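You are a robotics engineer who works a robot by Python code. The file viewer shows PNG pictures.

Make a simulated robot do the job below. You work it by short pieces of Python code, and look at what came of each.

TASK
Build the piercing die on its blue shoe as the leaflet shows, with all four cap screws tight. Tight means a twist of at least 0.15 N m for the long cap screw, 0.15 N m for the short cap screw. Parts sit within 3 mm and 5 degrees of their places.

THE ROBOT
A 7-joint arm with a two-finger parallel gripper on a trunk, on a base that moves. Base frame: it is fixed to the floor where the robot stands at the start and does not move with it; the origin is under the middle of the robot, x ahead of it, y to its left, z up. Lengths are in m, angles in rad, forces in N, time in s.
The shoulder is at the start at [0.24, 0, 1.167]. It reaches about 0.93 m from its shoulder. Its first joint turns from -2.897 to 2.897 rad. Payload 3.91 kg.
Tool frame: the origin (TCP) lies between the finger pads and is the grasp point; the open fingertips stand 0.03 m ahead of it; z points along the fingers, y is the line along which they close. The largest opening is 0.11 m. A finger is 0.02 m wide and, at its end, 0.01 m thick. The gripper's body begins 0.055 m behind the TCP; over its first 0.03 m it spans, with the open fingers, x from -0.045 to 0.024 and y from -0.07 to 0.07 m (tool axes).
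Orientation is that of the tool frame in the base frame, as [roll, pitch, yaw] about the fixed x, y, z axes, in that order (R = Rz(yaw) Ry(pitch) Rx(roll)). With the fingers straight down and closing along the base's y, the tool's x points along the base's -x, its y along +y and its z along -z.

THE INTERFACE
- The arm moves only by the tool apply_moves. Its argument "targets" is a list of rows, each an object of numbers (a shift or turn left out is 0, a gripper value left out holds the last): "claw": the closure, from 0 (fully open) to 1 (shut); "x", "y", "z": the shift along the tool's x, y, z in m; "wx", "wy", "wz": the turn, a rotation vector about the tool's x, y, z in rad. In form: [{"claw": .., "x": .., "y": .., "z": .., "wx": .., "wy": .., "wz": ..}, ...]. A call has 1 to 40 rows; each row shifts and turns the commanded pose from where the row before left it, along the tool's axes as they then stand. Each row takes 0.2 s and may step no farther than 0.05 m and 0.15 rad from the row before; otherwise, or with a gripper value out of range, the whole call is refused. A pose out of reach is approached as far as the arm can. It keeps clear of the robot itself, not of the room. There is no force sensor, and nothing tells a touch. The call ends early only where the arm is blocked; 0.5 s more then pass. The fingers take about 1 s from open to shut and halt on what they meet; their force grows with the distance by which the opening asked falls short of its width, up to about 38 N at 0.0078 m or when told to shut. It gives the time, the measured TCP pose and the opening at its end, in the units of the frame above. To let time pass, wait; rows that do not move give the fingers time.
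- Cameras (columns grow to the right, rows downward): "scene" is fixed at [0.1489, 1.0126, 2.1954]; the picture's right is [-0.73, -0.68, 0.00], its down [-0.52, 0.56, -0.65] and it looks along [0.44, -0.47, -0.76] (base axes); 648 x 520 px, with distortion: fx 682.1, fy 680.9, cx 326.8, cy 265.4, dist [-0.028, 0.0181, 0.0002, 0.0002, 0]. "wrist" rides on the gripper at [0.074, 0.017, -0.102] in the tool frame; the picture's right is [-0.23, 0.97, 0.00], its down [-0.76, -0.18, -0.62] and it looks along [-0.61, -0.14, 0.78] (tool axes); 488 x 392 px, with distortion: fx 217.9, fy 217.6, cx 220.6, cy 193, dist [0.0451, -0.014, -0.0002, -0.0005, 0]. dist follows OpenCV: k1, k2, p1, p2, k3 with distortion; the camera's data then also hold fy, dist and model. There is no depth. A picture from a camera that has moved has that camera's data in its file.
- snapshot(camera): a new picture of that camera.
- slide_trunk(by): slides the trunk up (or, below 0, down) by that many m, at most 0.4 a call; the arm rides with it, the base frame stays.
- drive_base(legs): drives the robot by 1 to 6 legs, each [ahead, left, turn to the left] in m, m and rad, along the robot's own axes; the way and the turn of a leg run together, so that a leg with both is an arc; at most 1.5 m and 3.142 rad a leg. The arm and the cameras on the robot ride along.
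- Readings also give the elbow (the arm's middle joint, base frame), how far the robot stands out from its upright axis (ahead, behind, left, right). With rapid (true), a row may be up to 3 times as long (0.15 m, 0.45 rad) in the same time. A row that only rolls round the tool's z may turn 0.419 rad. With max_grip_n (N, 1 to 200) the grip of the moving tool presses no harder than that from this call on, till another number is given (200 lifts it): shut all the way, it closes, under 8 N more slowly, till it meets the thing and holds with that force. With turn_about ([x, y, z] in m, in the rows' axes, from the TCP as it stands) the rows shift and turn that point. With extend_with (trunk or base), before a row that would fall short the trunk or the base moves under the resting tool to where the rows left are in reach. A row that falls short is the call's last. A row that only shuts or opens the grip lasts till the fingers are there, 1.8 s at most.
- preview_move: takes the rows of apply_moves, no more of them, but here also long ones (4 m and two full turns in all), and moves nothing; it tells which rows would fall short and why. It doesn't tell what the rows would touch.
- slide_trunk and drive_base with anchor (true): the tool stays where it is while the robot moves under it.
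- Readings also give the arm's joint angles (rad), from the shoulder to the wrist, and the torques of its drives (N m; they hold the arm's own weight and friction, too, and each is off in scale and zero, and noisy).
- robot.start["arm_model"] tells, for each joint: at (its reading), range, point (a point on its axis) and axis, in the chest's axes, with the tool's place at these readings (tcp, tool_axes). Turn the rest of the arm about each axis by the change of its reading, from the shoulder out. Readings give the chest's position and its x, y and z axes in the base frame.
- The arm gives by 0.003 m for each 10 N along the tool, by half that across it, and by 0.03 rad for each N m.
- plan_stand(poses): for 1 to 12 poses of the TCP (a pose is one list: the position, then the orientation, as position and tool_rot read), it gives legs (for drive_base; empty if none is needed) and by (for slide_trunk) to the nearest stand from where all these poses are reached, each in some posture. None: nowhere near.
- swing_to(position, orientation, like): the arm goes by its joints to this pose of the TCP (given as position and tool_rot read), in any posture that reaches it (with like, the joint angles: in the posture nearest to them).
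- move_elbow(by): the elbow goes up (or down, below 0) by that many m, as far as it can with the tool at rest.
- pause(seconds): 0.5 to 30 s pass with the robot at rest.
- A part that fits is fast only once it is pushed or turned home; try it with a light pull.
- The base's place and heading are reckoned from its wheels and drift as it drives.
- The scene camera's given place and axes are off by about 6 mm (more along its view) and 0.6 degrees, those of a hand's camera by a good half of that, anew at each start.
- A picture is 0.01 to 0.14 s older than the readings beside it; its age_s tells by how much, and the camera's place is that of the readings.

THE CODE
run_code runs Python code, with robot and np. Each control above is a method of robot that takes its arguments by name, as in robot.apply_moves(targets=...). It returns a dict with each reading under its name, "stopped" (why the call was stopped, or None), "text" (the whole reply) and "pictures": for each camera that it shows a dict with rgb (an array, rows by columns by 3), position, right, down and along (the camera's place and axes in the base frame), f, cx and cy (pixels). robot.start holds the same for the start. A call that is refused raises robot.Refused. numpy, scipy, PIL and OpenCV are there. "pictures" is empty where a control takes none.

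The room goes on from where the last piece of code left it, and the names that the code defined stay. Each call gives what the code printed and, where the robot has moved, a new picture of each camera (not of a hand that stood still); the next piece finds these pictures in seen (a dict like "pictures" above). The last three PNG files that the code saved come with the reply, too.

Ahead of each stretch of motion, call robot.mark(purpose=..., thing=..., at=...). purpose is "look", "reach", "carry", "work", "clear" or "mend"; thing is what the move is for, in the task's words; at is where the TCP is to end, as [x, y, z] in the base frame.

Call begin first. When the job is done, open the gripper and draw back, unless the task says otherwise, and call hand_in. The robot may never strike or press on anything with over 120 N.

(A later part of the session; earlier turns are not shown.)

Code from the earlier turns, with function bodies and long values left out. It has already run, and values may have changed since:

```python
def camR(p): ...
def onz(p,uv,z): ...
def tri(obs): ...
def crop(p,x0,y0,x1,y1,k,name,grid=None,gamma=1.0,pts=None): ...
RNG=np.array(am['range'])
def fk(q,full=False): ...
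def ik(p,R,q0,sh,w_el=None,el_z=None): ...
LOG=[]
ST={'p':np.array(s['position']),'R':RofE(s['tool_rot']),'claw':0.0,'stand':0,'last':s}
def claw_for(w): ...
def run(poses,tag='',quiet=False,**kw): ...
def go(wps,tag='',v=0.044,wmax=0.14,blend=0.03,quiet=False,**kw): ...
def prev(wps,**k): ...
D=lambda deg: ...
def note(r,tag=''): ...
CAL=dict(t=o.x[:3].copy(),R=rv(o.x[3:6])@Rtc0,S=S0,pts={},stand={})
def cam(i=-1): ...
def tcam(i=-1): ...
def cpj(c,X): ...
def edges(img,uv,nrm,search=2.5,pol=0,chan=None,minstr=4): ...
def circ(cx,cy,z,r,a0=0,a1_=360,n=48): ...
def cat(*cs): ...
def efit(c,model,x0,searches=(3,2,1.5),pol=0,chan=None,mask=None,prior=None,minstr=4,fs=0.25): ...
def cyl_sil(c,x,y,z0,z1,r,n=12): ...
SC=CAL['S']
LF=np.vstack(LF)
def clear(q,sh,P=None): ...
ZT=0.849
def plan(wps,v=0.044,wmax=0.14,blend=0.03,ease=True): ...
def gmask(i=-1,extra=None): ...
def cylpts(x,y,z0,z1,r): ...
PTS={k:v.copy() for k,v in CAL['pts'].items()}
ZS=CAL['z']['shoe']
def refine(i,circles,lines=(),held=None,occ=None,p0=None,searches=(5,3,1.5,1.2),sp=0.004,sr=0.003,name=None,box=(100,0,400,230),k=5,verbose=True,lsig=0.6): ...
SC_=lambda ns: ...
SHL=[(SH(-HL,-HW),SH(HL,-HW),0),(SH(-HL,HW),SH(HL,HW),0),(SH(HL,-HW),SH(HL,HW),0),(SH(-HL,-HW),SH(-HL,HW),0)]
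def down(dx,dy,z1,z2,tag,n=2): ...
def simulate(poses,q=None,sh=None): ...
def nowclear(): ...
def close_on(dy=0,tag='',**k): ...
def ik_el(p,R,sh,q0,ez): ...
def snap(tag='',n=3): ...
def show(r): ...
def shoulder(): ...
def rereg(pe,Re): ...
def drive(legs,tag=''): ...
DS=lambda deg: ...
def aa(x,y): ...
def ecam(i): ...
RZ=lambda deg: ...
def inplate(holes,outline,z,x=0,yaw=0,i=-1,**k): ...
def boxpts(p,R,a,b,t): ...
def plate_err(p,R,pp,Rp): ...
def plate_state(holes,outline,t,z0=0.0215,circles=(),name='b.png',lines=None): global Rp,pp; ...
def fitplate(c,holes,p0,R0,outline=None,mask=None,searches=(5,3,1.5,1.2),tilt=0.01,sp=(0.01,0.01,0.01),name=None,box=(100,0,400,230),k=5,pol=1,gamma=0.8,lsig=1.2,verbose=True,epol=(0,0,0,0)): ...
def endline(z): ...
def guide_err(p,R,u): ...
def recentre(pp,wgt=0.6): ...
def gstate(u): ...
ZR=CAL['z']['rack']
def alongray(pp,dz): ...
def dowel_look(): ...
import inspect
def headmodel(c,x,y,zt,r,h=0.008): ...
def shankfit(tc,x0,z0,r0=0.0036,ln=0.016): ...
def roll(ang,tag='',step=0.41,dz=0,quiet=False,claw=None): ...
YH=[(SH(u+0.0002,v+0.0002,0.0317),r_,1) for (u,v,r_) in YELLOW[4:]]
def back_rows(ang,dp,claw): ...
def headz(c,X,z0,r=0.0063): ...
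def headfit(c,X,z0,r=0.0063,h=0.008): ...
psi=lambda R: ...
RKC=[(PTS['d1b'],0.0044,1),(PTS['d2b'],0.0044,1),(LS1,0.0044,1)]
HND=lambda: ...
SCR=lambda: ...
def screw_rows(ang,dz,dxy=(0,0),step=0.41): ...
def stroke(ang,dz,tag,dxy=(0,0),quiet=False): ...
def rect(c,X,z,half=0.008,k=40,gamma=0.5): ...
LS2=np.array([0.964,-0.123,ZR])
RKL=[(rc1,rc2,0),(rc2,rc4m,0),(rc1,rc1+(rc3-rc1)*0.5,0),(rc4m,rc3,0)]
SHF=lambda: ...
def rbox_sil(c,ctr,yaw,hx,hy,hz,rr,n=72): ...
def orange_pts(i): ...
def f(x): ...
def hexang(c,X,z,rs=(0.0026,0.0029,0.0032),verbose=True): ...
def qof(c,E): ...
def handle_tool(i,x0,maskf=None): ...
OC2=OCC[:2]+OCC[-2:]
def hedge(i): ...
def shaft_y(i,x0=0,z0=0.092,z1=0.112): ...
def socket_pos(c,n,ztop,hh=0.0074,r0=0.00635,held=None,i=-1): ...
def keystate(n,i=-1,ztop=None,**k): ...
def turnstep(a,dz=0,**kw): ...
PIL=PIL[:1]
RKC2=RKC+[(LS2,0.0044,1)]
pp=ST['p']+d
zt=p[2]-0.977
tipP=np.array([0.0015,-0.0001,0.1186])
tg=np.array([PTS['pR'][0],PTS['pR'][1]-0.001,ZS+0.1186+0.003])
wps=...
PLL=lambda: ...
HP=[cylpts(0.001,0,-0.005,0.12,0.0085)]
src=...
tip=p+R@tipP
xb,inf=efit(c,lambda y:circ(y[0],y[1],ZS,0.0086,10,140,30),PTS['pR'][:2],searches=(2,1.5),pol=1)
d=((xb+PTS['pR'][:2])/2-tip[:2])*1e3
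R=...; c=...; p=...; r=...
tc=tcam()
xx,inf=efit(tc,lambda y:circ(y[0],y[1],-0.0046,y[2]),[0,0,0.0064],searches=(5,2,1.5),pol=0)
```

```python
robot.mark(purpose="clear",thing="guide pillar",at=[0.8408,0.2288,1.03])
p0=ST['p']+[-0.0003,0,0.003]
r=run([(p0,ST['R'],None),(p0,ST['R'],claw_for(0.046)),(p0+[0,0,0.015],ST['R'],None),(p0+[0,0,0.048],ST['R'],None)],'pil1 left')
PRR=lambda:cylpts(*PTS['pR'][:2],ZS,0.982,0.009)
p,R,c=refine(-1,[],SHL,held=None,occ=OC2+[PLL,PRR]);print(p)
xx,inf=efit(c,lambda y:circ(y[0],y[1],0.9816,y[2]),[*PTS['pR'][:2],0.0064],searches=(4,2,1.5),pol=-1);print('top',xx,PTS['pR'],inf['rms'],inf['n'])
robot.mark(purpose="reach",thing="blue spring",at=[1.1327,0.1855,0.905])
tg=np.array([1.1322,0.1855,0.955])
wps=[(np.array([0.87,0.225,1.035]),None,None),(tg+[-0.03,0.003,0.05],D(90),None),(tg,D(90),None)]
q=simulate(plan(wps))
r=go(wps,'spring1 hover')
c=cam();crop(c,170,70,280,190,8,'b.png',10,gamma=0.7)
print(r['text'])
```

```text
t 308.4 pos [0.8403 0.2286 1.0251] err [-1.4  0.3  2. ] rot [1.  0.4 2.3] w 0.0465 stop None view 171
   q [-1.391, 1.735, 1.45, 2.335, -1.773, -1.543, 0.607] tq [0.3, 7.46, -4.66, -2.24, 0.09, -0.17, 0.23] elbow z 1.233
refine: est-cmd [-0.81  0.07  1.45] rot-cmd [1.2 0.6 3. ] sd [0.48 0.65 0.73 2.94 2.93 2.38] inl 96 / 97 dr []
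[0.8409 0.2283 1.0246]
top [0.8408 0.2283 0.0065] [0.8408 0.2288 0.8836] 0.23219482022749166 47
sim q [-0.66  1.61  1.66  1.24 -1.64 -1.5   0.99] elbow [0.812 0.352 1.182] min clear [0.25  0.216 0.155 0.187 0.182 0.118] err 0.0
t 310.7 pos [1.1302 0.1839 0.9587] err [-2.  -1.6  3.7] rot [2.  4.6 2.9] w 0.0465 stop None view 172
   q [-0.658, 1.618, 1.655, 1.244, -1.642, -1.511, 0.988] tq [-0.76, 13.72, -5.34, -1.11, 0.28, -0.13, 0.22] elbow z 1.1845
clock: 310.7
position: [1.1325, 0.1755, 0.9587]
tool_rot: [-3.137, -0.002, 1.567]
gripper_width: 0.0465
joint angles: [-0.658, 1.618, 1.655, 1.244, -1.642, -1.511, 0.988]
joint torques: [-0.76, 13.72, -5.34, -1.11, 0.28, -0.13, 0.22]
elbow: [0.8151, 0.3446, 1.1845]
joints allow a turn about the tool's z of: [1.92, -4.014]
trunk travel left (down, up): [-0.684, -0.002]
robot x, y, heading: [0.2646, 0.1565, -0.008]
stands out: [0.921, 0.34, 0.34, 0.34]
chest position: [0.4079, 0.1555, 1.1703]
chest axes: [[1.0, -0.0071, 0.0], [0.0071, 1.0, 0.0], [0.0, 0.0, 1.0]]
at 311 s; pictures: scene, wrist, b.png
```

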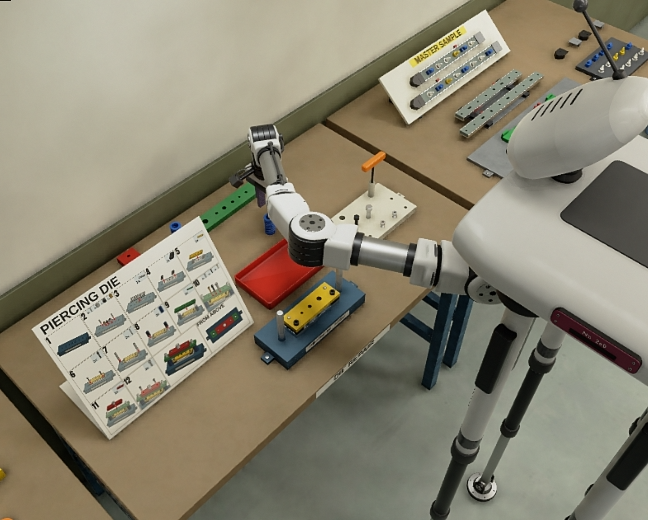

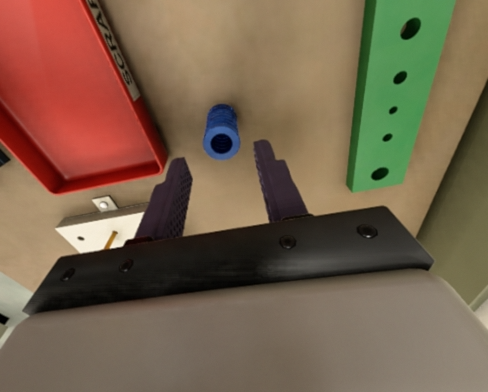

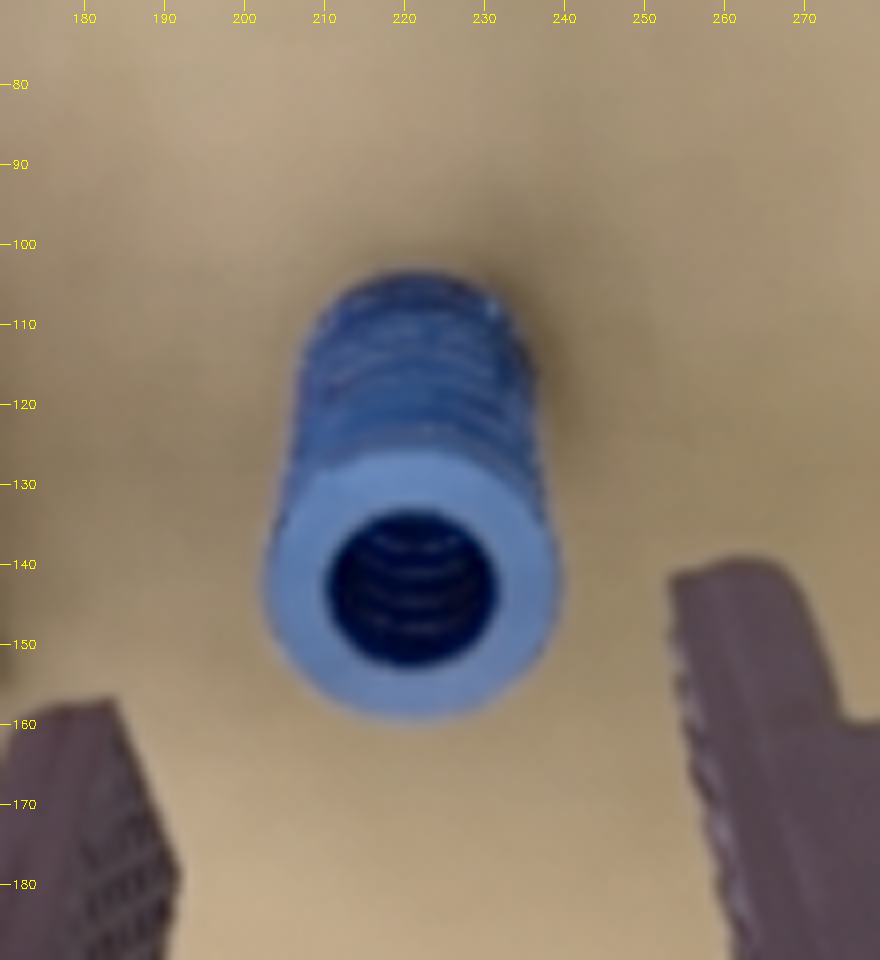

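```python
def springfit(i,zb,h0=0.055,x0=(0,0),vert=(0,0)):
    tc=tcam(i)
    def m(y):
        cx,cy,h,ro,ri=y;a=np.degrees(np.arctan2(CAL['t'][1]-cy,CAL['t'][0]-cx))
        return cat(circ(cx,cy,zb-h,ri,n=36),circ(cx,cy,zb-h,ro,a+95,a+265,24),circ(cx+vert[0]*h,cy+vert[1]*h,zb,ro,a-55,a+55,20))
    xx,inf=efit(tc,m,[*x0,h0,0.0145,0.0085],searches=(6,3,2,1.5),mask=gmask(i));print('spring',xx,'rms %.2f'%inf['rms'],inf['n'],inf['N']);return xx,inf
L=LOG[-1];v=L['R'].T@[0,0,-1]
xx,inf=springfit(-1,0.958-ZT,vert=v[:2])
crop(tcam(),170,70,280,190,8,'b.png',10,gamma=0.7,pts=inf['uv'])
d=L['R']@np.array([xx[0]+v[0]*0.01,xx[1]+0.0003,0])*1e3;print(d)
zt=0.958-ZT-xx[2]   # top in tool now
r=down(d[0],d[1],20,(zt-0.003)*1e3,'spring1 grasp',n=2)
L=LOG[-1];v=L['R'].T@[0,0,-1];x1,inf=springfit(-1,L['p'][2]-ZT,h0=xx[2],vert=v[:2])
crop(tcam(),160,100,290,230,7,'a.png',10,gamma=0.7,pts=inf['uv'])
```

```text
spring [0.0013 0.0004 0.0539 0.0145 0.0085] rms 0.16 79 80
[ 0.6833  1.3316 -0.0005]
t 311.9 pos [1.1322 0.1863 0.9048] err [-0.6 -0.5  1.9] rot [2.  2.6 2.9] w 0.0465 stop None view 173
   q [-0.651, 1.548, 1.705, 1.222, -1.595, -1.442, 0.998] tq [-0.87, 13.67, -5.2, -0.44, 0.23, -0.15, 0.26] elbow z 1.1591
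spring [-0.0006 -0.0009  0.055   0.0143  0.0086] rms 0.15 77 80
at 312 s; pictures: scene, wrist, b.png, a.png
```

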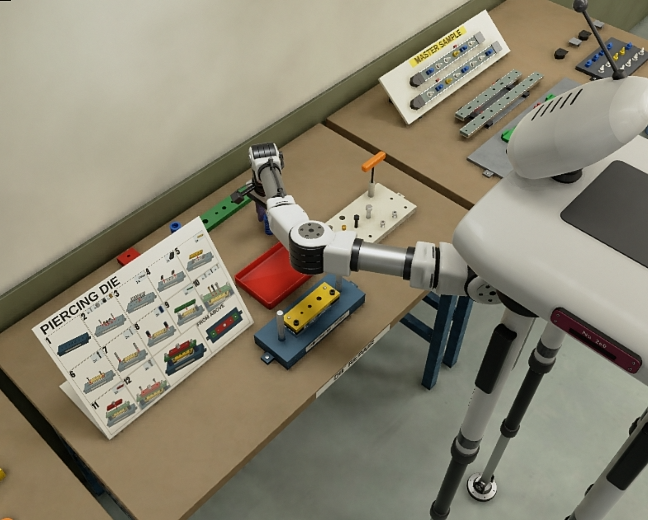

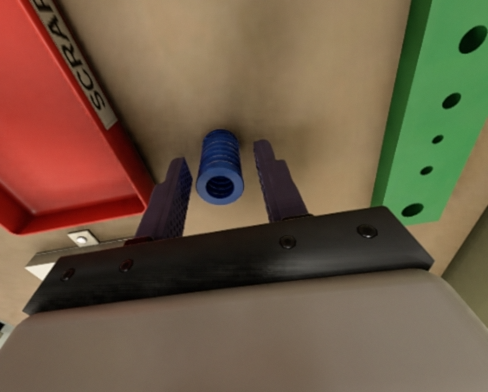

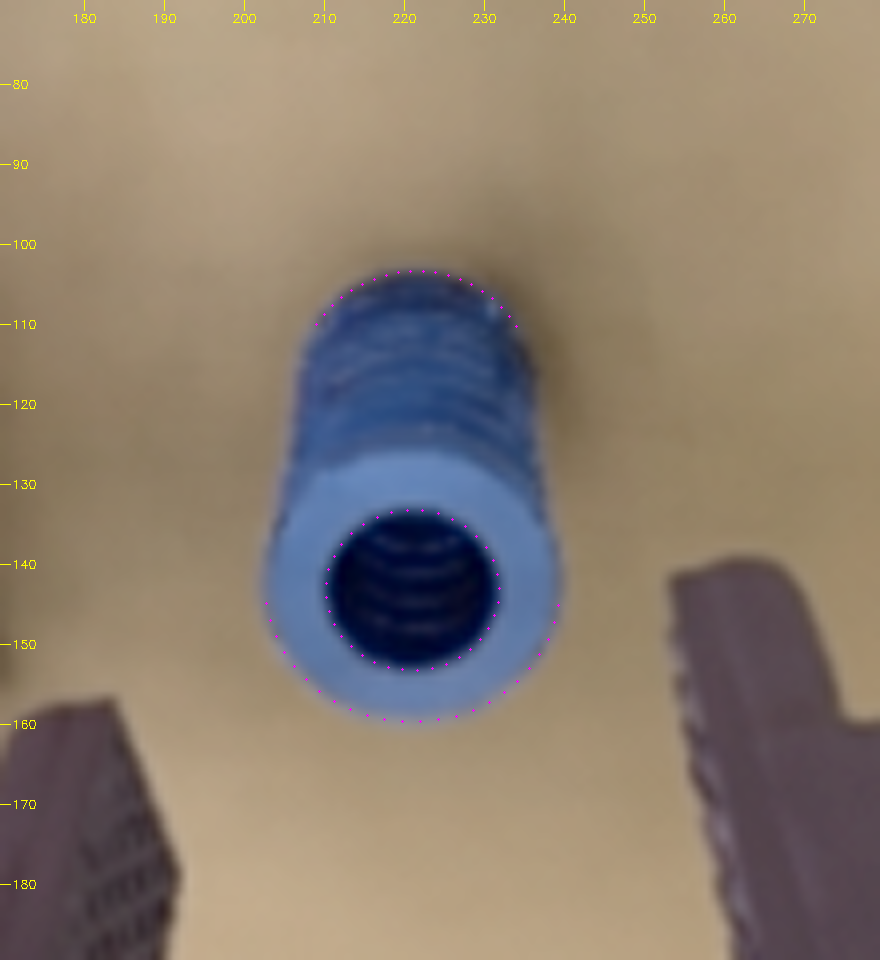

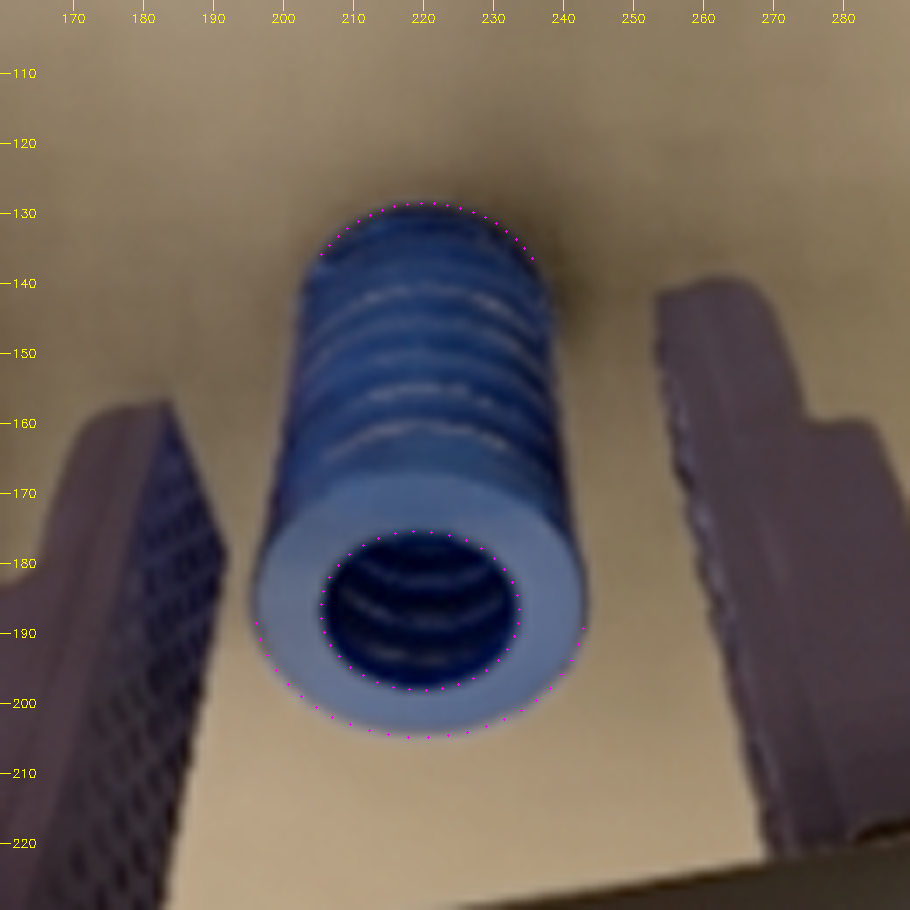

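```python
assert inf['n']>60
r=close_on(-0.0005,'spring1 closed')
assert 0.024<r['gripper_width']<0.031
L=LOG[-1];v=L['R'].T@[0,0,-1];zb=L['p'][2]-ZT;x1,inf=springfit(-1,zb,h0=0.055,vert=v[:2]);print(zb,v)
robot.mark(purpose="carry",thing="blue spring",at=[0.8408,0.2288,0.94])
pp=ST['p'].copy();tg=np.array([0.8412,0.2295,0.9816+zb+0.003])
wps=[(pp+[0,0,0.05],None,None),(np.array([1.06,0.195,1.04]),None,None),(tg+[0.03,-0.003,0.025],DS(90),None),(tg+[0,0,0.015],DS(90),None),(tg,DS(90),None)]
r=go(wps,'spring1 hover pR')
x2,inf=springfit(-1,zb,h0=0.055,vert=v[:2])
HS=[cylpts(0,0,0,0.057,0.015)]
p,R,c=refine(-1,[],SHL,held=HS,occ=OC2+[PLL,PRR],name='a.png',box=(100,0,400,230),k=4);print(p)
bt=p+R@np.array([x1[0]+v[0]*0.055,x1[1]+v[1]*0.055,zb]);print('bottom',bt)
xb,inf=efit(c,lambda y:cat(*cyl_sil(c,y[0],y[1],0.895,0.955,y[2],20)[0],circ(y[0],y[1],ZS,0.0086,30,120,16)),[*PTS['pR'][:2],0.008],searches=(2.5,1.5));print('pillar',xb,inf['rms'],inf['n'])
crop(c,180,80,260,210,8,'b.png',10,gamma=0.8)
```

```text
t 312.8 pos [1.1317 0.1867 0.9045] err [-0.6 -0.1  1.6] rot [4.  3.6 0.9] w 0.0289 stop None view 174
   q [-0.653, 1.548, 1.705, 1.225, -1.592, -1.442, 0.997] tq [0.43, 13.41, -5.51, -0.93, 0.1, -0.06, 0.24] elbow z 1.1539
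spring [-0.0014  0.      0.0551  0.0141  0.0086] rms 0.16 69 80
0.055499999999999994 [-0.004   0.0036  1.    ]
t 315.4 pos [0.8399 0.23   1.0419] err [-1.3  0.5  1.8] rot [-3.   2.6  3.3] w 0.0289 stop None view 175
   q [-1.395, 1.749, 1.403, 2.32, -1.819, -1.569, 0.62] tq [-0.6, 7.85, -5.12, -3.09, 0.07, -0.12, 0.18] elbow z 1.2396
spring [-0.0018 -0.0001  0.0546  0.0142  0.0086] rms 0.19 67 80
refine: est-cmd [ 0.95 -0.38  1.93] rot-cmd [-3.   2.4  2.8] sd [0.53 0.72 0.83 2.94 2.95 2.45] inl 81 / 83 dr []
[0.8421 0.2291 1.042 ]
bottom [0.8423 0.2274 0.9865]
pillar [0.8409 0.2285 0.0079] 0.17727797638863893 55
at 315 s; pictures: scene, wrist, a.png, b.png
```

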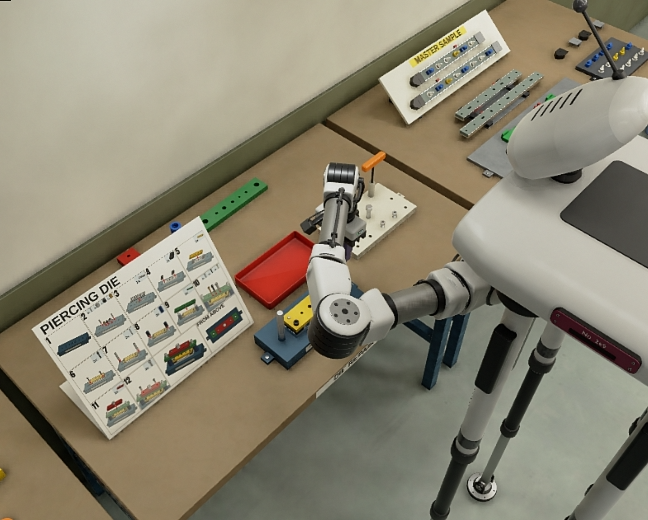

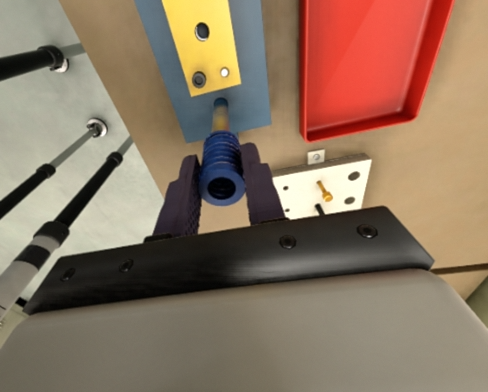

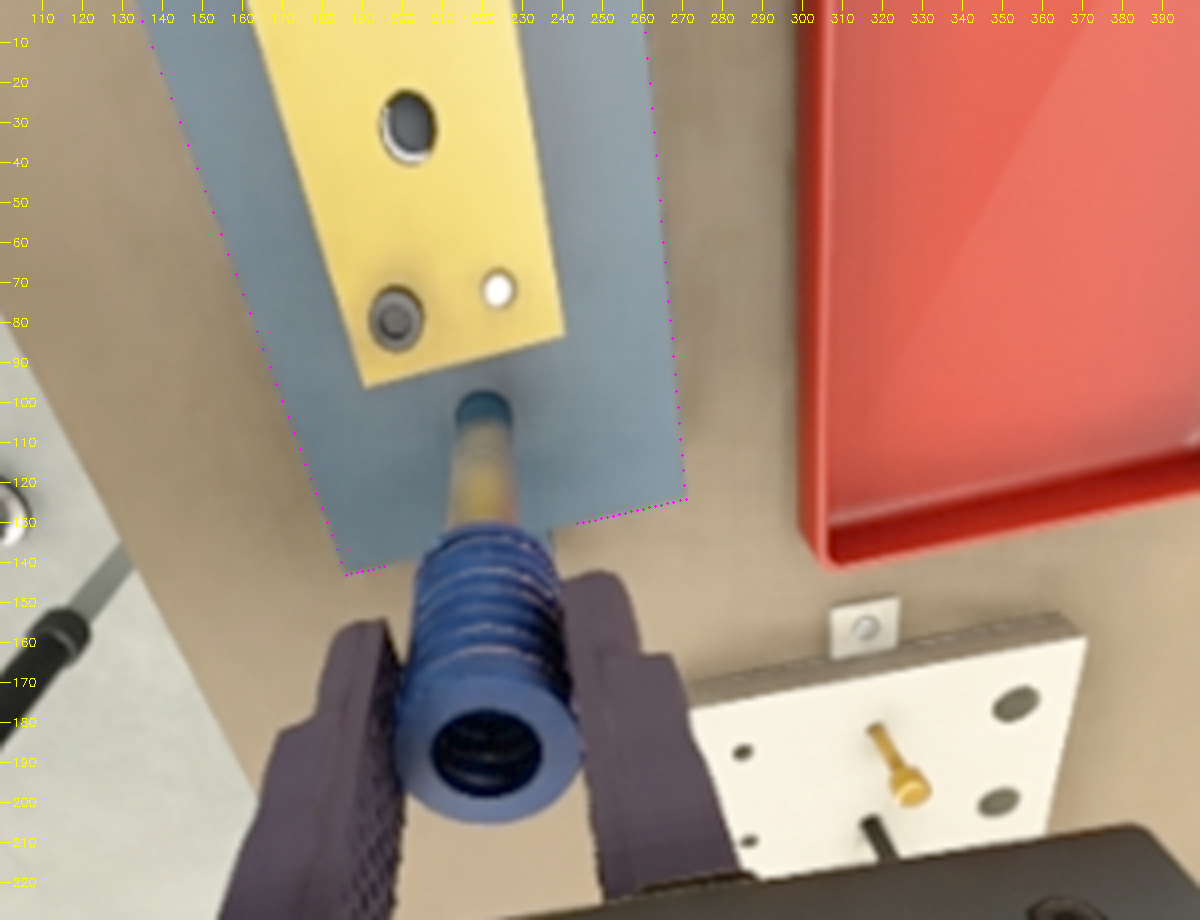

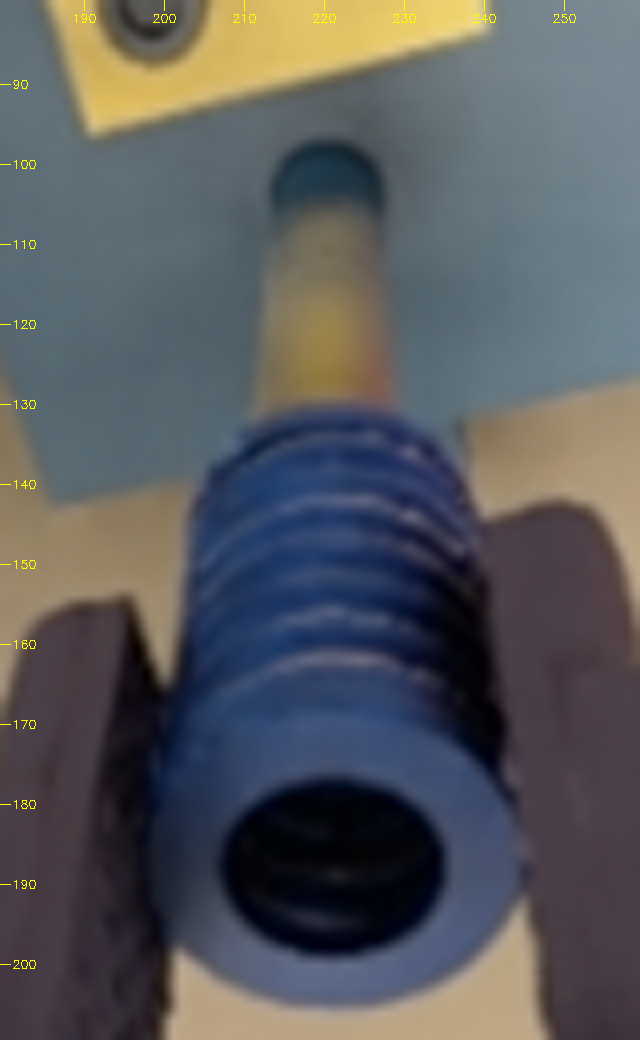

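```python
sb=np.array([-0.0018,0.0001,zb])
r=down(-1.4,1.3,2,14,'spring1 on',n=2)
p,R,c=refine(-1,[],SHL,held=HS,occ=OC2+[PLL,PRR]);bt=p+R@sb;print(bt)
if (p-ST['p'])[2]<0.0035:
    d=np.clip((PTS['pR'][:2]-bt[:2])*1e3,-0.8,0.8);H=(bt[2]-ZS)*1e3;p0=ST['p'].copy()
    r=run([(p0+np.array([d[0],d[1],-H*t])*1e-3,ST['R'],None) for t in (0.2,0.5,0.8,0.95,1.012)],'spring1 down')
    p,R,c=refine(-1,[],SHL,held=HS,occ=OC2+[PLL,PRR]);bt=p+R@sb;print(bt,'above shoe',(bt[2]-ZS)*1e3)
x2,inf=springfit(-1,zb,h0=0.055,vert=v[:2])
crop(c,160,100,290,260,6,'b.png',10,gamma=0.8)
```

```text
t 316.4 pos [0.8392 0.2298 1.028 ] err [-0.6 -1.   1.9] rot [-3.   0.6  3.3] w 0.0289 stop None view 176
   q [-1.398, 1.728, 1.438, 2.334, -1.78, -1.555, 0.616] tq [0.7, 7.66, -4.62, -2.17, 0.19, -0.12, 0.17] elbow z 1.233
refine: est-cmd [ 0.33 -0.56  1.03] rot-cmd [-2.9  0.7  3.2] sd [0.49 0.68 0.75 2.94 2.94 2.37] inl 86 / 87 dr []
[0.8402 0.2283 0.9716]
t 317.8 pos [0.8407 0.2303 0.9401] err [ 0.3 -1.   3.1] rot [-2.   1.6  1.3] w 0.0289 stop None view 177
   q [-1.379, 1.628, 1.674, 2.347, -1.541, -1.456, 0.593] tq [-0.85, 7.76, -4.23, 0.21, -0.06, -0.13, 0.21] elbow z 1.186
refine: est-cmd [ 0.25 -1.36  2.35] rot-cmd [-1.3  1.6  1.3] sd [0.27 0.79 0.4  2.99 2.99 2.39] inl 50 / 52 dr []
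[0.8407 0.2281 0.8839] above shoe 0.26318636500699544
spring [-0.0045 -0.0007  0.0513  0.0146  0.009 ] rms 0.20 34 80
at 318 s; pictures: scene, wrist, b.png
```

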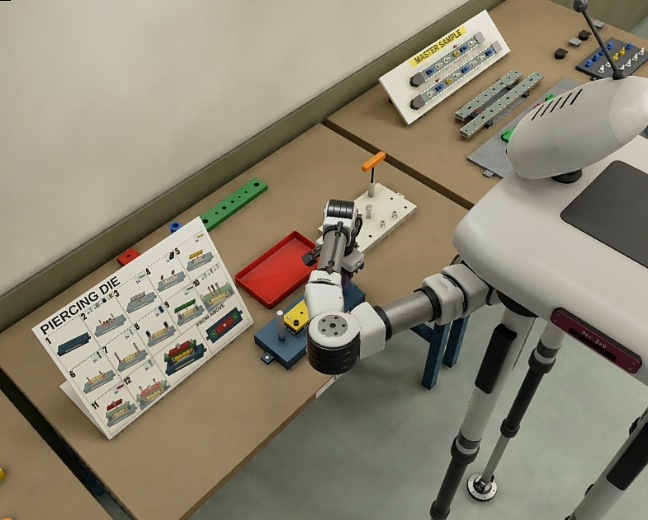

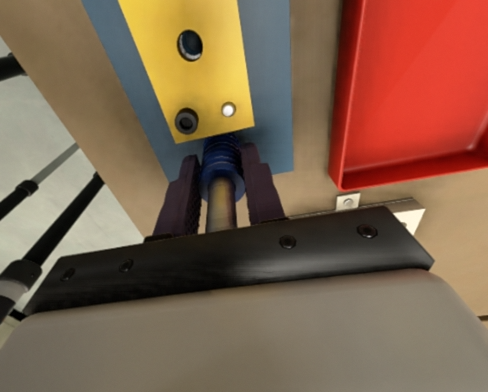

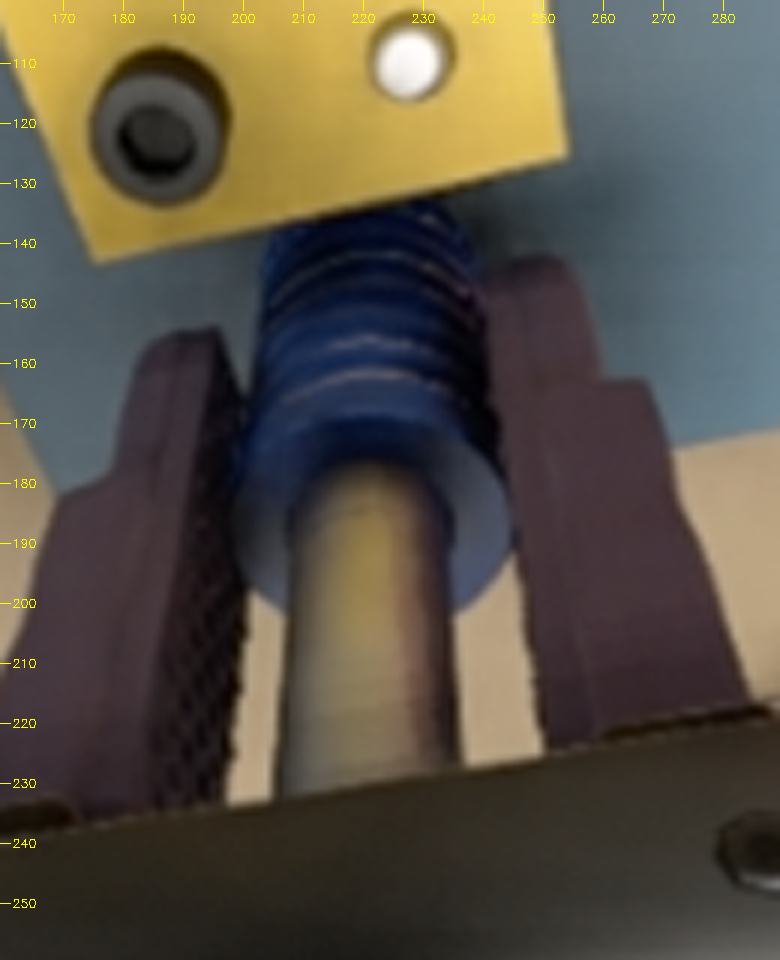

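```python
robot.mark(purpose="clear",thing="blue spring",at=[0.8408,0.2288,1.035])
p0=ST['p'].copy()
r=run([(p0,ST['R'],claw_for(0.05)),(p0+[0,0,0.02],ST['R'],None),(p0+[0,0,0.06],ST['R'],None),(p0+[0,0,0.092],ST['R'],None)],'spring1 left')
SPR=lambda:cylpts(*PTS['pR'][:2],ZS,ZS+0.056,0.015)
p,R,c=refine(-1,[],SHL,held=None,occ=OC2+[PLL,PRR,SPR]);print(p)
xx,inf=efit(c,lambda y:circ(y[0],y[1],0.9816,y[2]),[*PTS['pR'][:2],0.0064],searches=(4,2,1.5),pol=-1);print('top',xx,PTS['pR'],inf['rms'],inf['n'])
# green plate holes from views 172/173
c1,c2=cam(172),cam(173)
h1=[(380,173.5),(387.5,137.5),(393,110),(400,77.5),(410.5,28.5)];h2=[(412,210),(425.5,170.5),(437.5,139.5),(451.5,100.5),(473,39)]
for a,b in zip(h1,h2): print(tri([(c1,a),(c2,b)])[0],onz(c1,a,0.869),onz(c2,b,0.869))
crop(c1,330,0,488,210,5,'a.png',10,gamma=0.7)
sc=dict(SC);sc['rgb']=np.mean([robot.snapshot(camera='scene')['pictures']['scene']['rgb'].astype(float) for i in range(4)],0).astype(np.uint8)
crop(sc,100,165,290,280,6,'b.png',10,gamma=0.8)
```

```text
t 319.6 pos [0.8384 0.2312 1.0299] err [-2.  -0.1  0.9] rot [-1.   0.6  2.3] w 0.0497 stop None view 178
   q [-1.401, 1.735, 1.433, 2.337, -1.785, -1.553, 0.616] tq [0.01, 7.22, -4.57, -2.78, 0.2, -0.18, 0.29] elbow z 1.2331
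refine: est-cmd [-1.06 -1.03  0.66] rot-cmd [-1.   0.7  2.6] sd [0.49 0.67 0.76 2.94 2.93 2.35] inl 95 / 95 dr []
[0.8394 0.2303 1.0297]
top [0.8407 0.2281 0.0065] [0.8408 0.2288 0.8836] 0.14787985099112572 48
[1.2815 0.0951 0.865 ] [1.2787 0.0983 0.869 ] [1.278  0.0998 0.869 ]
[1.2805 0.1363 0.8638] [1.2769 0.1394 0.869 ] [1.2759 0.1409 0.869 ]
[1.277  0.1645 0.867 ] [1.2755 0.1652 0.869 ] [1.2755 0.1661 0.869 ]
[1.2761 0.1904 0.8668] [1.2745 0.1909 0.869 ] [1.2744 0.1918 0.869 ]
[1.2746 0.2223 0.8672] [1.2733 0.2224 0.869 ] [1.2731 0.2231 0.869 ]
at 320 s; pictures: scene, wrist, a.png, b.png
```

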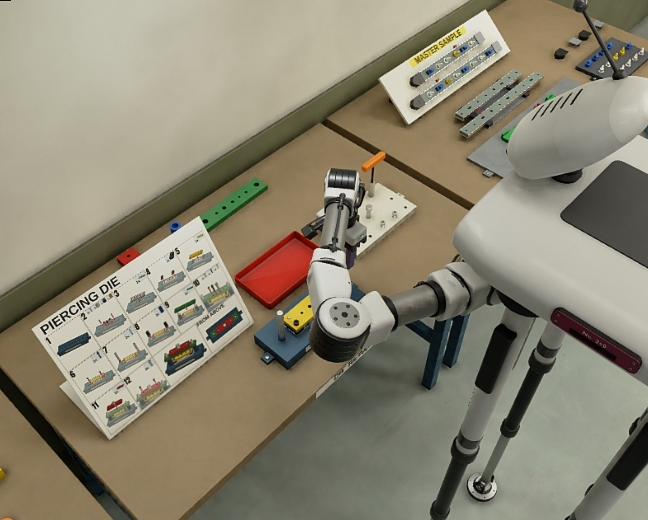

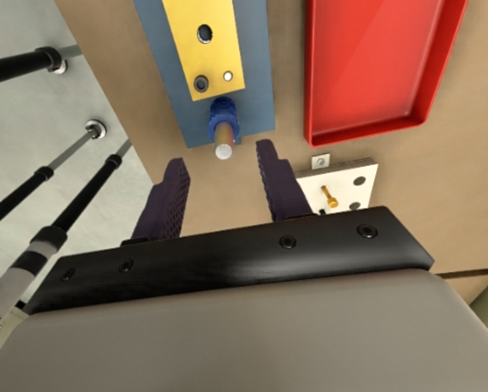

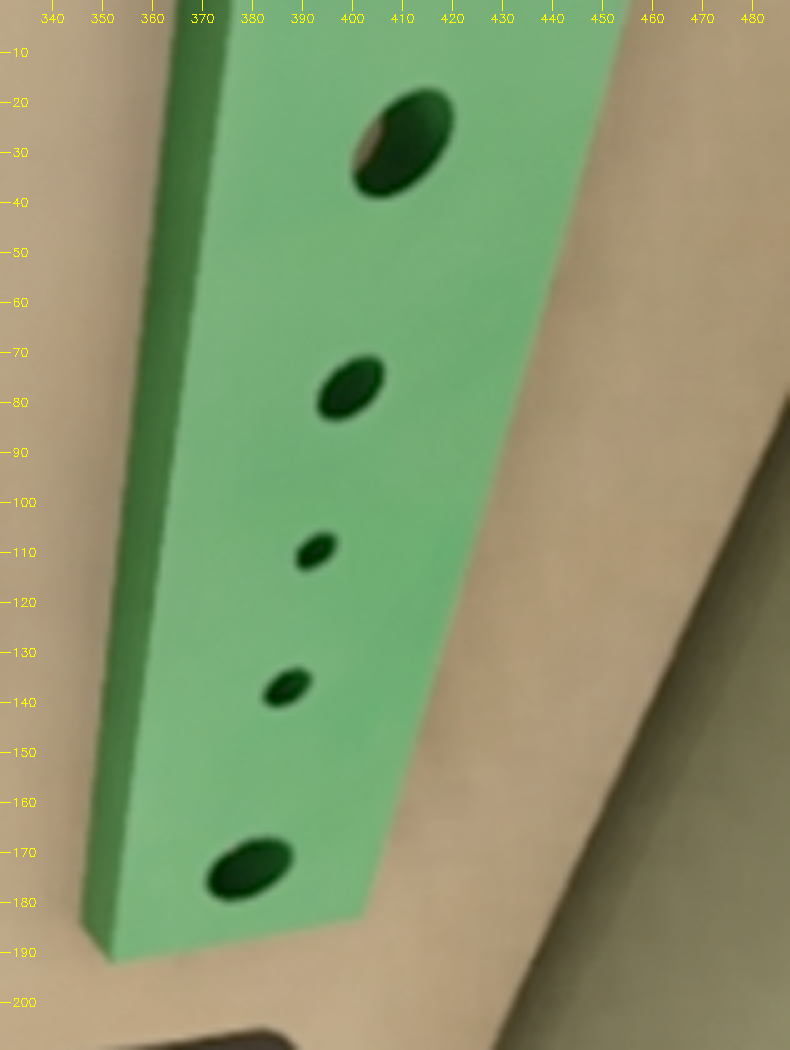

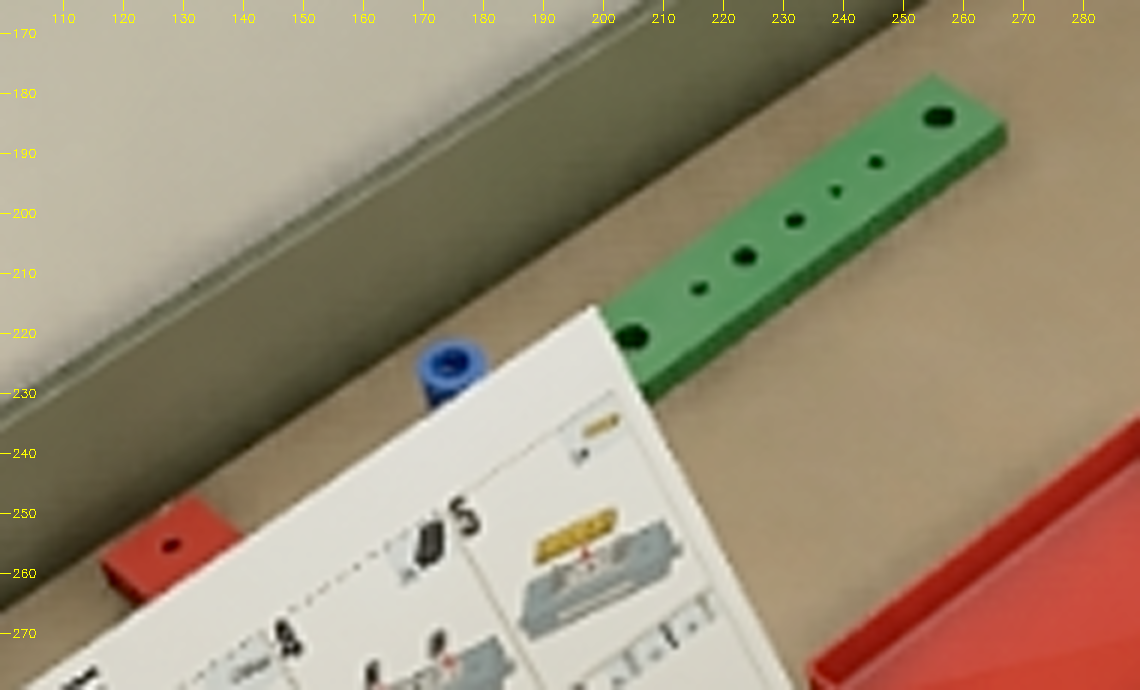

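```python
print('spring2',onz(sc,(174.6,225.0),0.904))
for uv in ((256,184),(245.5,191.5),(238.7,196.3),(232,201),(223.5,207.2),(216,212.6),(204.8,220.6)): print(onz(sc,uv,0.867))
print('upstand foot',onz(sc,(225,184.5),ZT),onz(sc,(110,260),ZT))
for z in (0.90,0.92,0.94,0.96): print(z,'top front',onz(sc,(180,184),z),'top back',onz(sc,(180,181),z))
# views in which the back of the table shows
idx=[]
for i,L in enumerate(LOG):
    c_=cam(i);X=np.array([1.33,0.38,0.9]);q=(X-c_['position'])@camR(c_)
    if q[2]>0.05 and np.hypot(q[0],q[1])<1.2*q[2]:
        uv=cpj(c_,X[None])[0]
        if gmask(i)(uv[None])[0] and 0<uv[0]<488 and 0<uv[1]<392: idx.append((i,L['tag'],np.round(c_['position'],2).tolist(),uv.round().tolist()))
print(idx)
crop(sc,0,60,330,330,3,'b.png',20,gamma=0.8)
```

```text
spring2 [1.2882 0.3784 0.904 ]
[1.2813 0.0981 0.867 ]
[1.2799 0.1397 0.867 ]
[1.2791 0.1661 0.867 ]
[1.2785 0.1916 0.867 ]
[1.277  0.2241 0.867 ]
[1.2759 0.2522 0.867 ]
[1.2745 0.2933 0.867 ]
upstand foot [1.3599 0.1491 0.849 ] [1.3585 0.5479 0.849 ]
0.9 top front [1.4064 0.2669 0.9   ] top back [1.4161 0.2591 0.9   ]
0.92 top front [1.387  0.2783 0.92  ] top back [1.3966 0.2707 0.92  ]
0.94 top front [1.3676 0.2898 0.94  ] top back [1.377  0.2823 0.94  ]
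0.96 top front [1.3482 0.3013 0.96  ] top back [1.3575 0.2939 0.96  ]
[]
at 320 s; pictures: b.png
```

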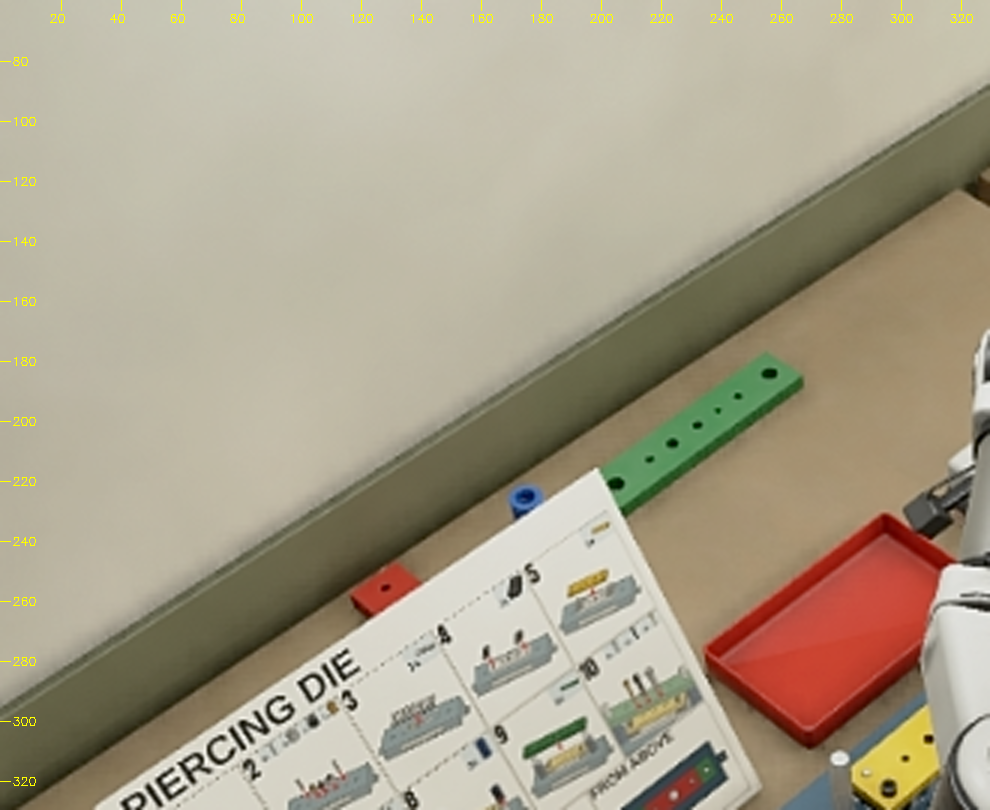

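```python
S2=np.array([1.286,0.378]);q0=np.array(ST['last']['joint angles']);print(shoulder(),LF.min(0),LF.max(0))
for sh in ((0.65,0.16),(0.68,0.16),(0.70,0.16),(0.68,0.10),(0.70,0.10),(0.72,0.16)):
    sh3=np.array([*sh,1.168]);out=[]
    for ez in (1.14,1.2,1.26):
        q=ik_el(np.array([*S2,0.905]),D(180),sh3,np.array([-0.4,1.55,1.7,1.2,-1.6,-1.44,-0.6]),ez);T,pts,_=fk(q,True)
        out.append((ez,clear(q,sh3).round(3).tolist()))
    qq,e,el=ik(np.array([*PTS['pL'][:2],0.94]),D(180),np.array([-1.9,1.7,1.6,2.3,-1.6,-1.45,0]),sh3,el_z=1.2)
    print(sh,out,q.round(2),'pL',qq.round(2),round(e,4),el.round(2))
```

```text
[0.5059 0.1591 1.1703] [0.94  0.424 0.85 ] [1.118 0.847 1.112]
(0.65, 0.16) [(1.14, [0.129, 0.09, -0.01, 0.141, 0.164, 0.115]), (1.2, [0.157, 0.113, 0.022, 0.141, 0.164, 0.115]), (1.26, [0.189, 0.143, 0.063, 0.141, 0.164, 0.115])] [-0.58  1.88  2.57  0.94 -2.52 -1.09  0.06] pL [-2.14  1.67  1.69  2.4  -1.55 -1.42 -0.25] 0.0 [0.49 0.48 1.2 ]
(0.68, 0.16) [(1.14, [0.13, 0.084, -0.021, 0.141, 0.164, 0.115]), (1.2, [0.155, 0.107, 0.014, 0.141, 0.164, 0.115]), (1.26, [0.185, 0.135, 0.055, 0.141, 0.164, 0.115])] [-0.73  1.9   2.37  1.13 -2.29 -1.08 -0.07] pL [-2.24  1.67  1.69  2.45 -1.55 -1.42 -0.2 ] 0.0 [0.48 0.46 1.2 ]
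(0.7, 0.16) [(1.14, [0.129, 0.083, -0.025, 0.141, 0.164, 0.115]), (1.2, [0.154, 0.104, 0.011, 0.141, 0.164, 0.115]), (1.26, [0.182, 0.131, 0.049, 0.141, 0.164, 0.115])] [-0.82  1.89  2.26  1.23 -2.17 -1.09 -0.15] pL [-2.32  1.67  1.69  2.48 -1.54 -1.42 -0.16] 0.0 [0.48 0.45 1.2 ]
(0.68, 0.1) [(1.14, [0.136, 0.098, 0.005, 0.141, 0.164, 0.115]), (1.2, [0.163, 0.121, 0.031, 0.141, 0.164, 0.115]), (1.26, [0.201, 0.155, 0.074, 0.141, 0.164, 0.115])] [-0.69  1.9   2.57  0.98 -2.52 -1.07  0.15] pL [-2.25  1.67  1.69  2.29 -1.57 -1.42 -0.03] 0.0 [0.48 0.4  1.2 ]
(0.7, 0.1) [(1.14, [0.135, 0.092, -0.003, 0.141, 0.164, 0.115]), (1.2, [0.161, 0.115, 0.024, 0.141, 0.164, 0.115]), (1.26, [0.194, 0.147, 0.065, 0.141, 0.164, 0.115])] [-0.8   1.9   2.41  1.1  -2.34 -1.07  0.06] pL [-2.31  1.67  1.69  2.31 -1.57 -1.42  0.01] 0.0 [0.48 0.39 1.2 ]
(0.72, 0.16) [(1.14, [0.128, 0.08, -0.026, 0.141, 0.164, 0.115]), (1.2, [0.153, 0.102, 0.009, 0.141, 0.164, 0.115]), (1.26, [0.18, 0.128, 0.046, 0.141, 0.164, 0.115])] [-0.9   1.88  2.18  1.33 -2.07 -1.09 -0.21] pL [-2.39  1.67  1.69  2.51 -1.54 -1.42 -0.11] 0.0 [0.48 0.43 1.2 ]
at 320 s; pictures: none, as the robot has not moved
```

```python
print('table leg',onz(sc,(429,387),0.0),RNG[3])
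robot.mark(purpose="reach",thing="blue spring",at=[1.286,0.378,0.905])
r=go([(np.array([0.87,0.24,1.04]),D(100),None),(np.array([1.045,0.30,1.03]),D(180),None)],'to back')
r=robot.move_elbow(by=0.12);note(r,'elbow');show(r);nowclear()
r=drive([[0.174,-0.058,0]],'stand B');nowclear()
```

```text
table leg [ 0.7528 -0.1915  0.    ] [0.0349 2.5656]
t 322.5 pos [1.0437 0.2999 1.0297] err [-1.3 -0.1 -0.3] rot [5.6 3.  1.1] w 0.0497 stop None view 179
   q [-1.04, 1.803, 1.637, 1.566, -1.801, -1.511, -0.511] tq [-0.58, 12.01, -5.74, -2.42, 0.22, -0.13, 0.21] elbow z 1.2498
t 323.8 pos [1.0434 0.3003 1.0298] err [-1.6  0.3 -0.2] rot [ 5.6 -0.  -1.9] w 0.0497 stop None view 180
   q [-0.951, 2.128, 2.014, 1.567, -2.171, -1.204, -0.372] tq [-0.87, 11.15, -4.85, -5.2, 0.2, -0.21, 0.18] elbow z 1.3454
clear now [0.427 0.375 0.142 0.122 0.054 0.086]
t 325.6 pos [1.2234 0.2363 1.0297] err [-2.9 -0.2 -0.3] rot [-1.6  5.   0.3] w 0.0497 stop None view 181
   q [-0.953, 2.122, 2.009, 1.56, -2.175, -1.21, -0.368] tq [0.05, 11.65, -4.38, -5.49, 0.06, -0.18, 0.26] elbow z 1.3467
   base [0.447, 0.0959, -0.015] dyaw -0.0062 shoulder [0.6862 0.099  1.1695]
clear now [0.293 0.247 0.181 0.199 0.151 0.137]
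at 326 s; pictures: scene, wrist
```

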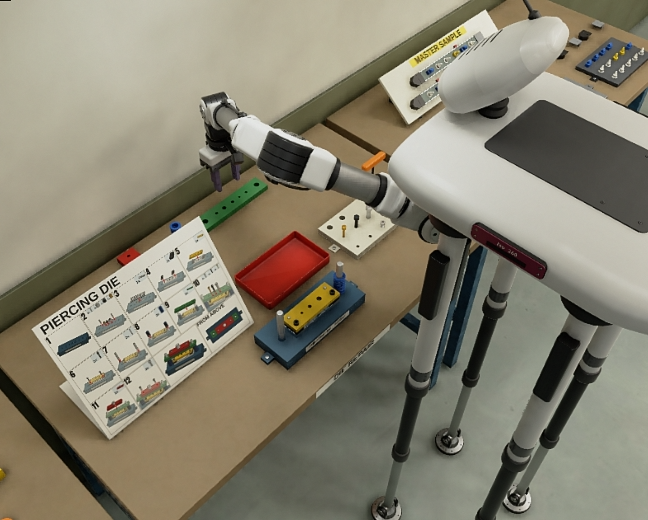

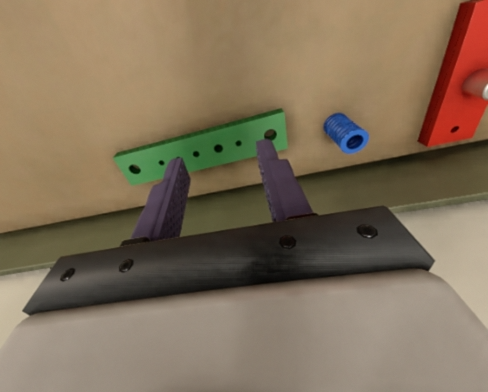

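```python
c=cam()
print('spring2',onz(c,(354,140.5),0.904))
for uv in ((134.5,168.5),(161.5,162.5),(196,154),(218,148),(238.5,143.5),(270,135)): print(onz(c,uv,0.867))
print('table edge',onz(c,(40,226),ZT),onz(c,(450,170),ZT))
for z in (0.90,0.92,0.94,0.95,0.96): print(z,'rail wrist',onz(c,(440,200.5),z),onz(c,(20,268),z),'scene front',onz(sc,(180,184),z)[0].round(4))
print('red',onz(c,(455,129),0.869))
crop(c,300,0,488,230,5,'a.png',10,gamma=0.8)
tg=np.array([*onz(c,(354,140.5),0.904)[:2],0.955])
wps=[(tg+[-0.015,-0.03,0.06],D(180),None),(tg,D(180),None)]
q=simulate(plan(wps+[(tg-[0,0,0.05],None,None)]));prev(wps+[(tg-[0,0,0.05],None,None)])
```

```text
spring2 [1.2866 0.3725 0.904 ]
[1.2806 0.0941 0.867 ]
[1.2802 0.1355 0.867 ]
[1.2787 0.1868 0.867 ]
[1.277  0.2183 0.867 ]
[1.2771 0.2462 0.867 ]
[1.2752 0.2877 0.867 ]
table edge [ 1.3646 -0.146   0.849 ] [1.4037 0.5415 0.849 ]
0.9 rail wrist [1.4094 0.4959 0.9   ] [ 1.4124 -0.1896  0.9   ] scene front 1.4064
0.92 rail wrist [1.3871 0.4754 0.92  ] [ 1.3898 -0.1515  0.92  ] scene front 1.387
0.94 rail wrist [1.3647 0.4549 0.94  ] [ 1.3672 -0.1135  0.94  ] scene front 1.3676
0.95 rail wrist [1.3535 0.4447 0.95  ] [ 1.3559 -0.0945  0.95  ] scene front 1.3579
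0.96 rail wrist [1.3424 0.4344 0.96  ] [ 1.3446 -0.0755  0.96  ] scene front 1.3482
red [1.3212 0.5049 0.869 ]
sim q [-0.85  1.77  2.15  1.02 -2.07 -1.21 -0.02] elbow [0.943 0.348 1.222] min clear [0.172 0.128 0.044 0.143 0.14  0.084] err 0.0
7 every row is in reach
at 326 s; pictures: scene, wrist, a.png
```

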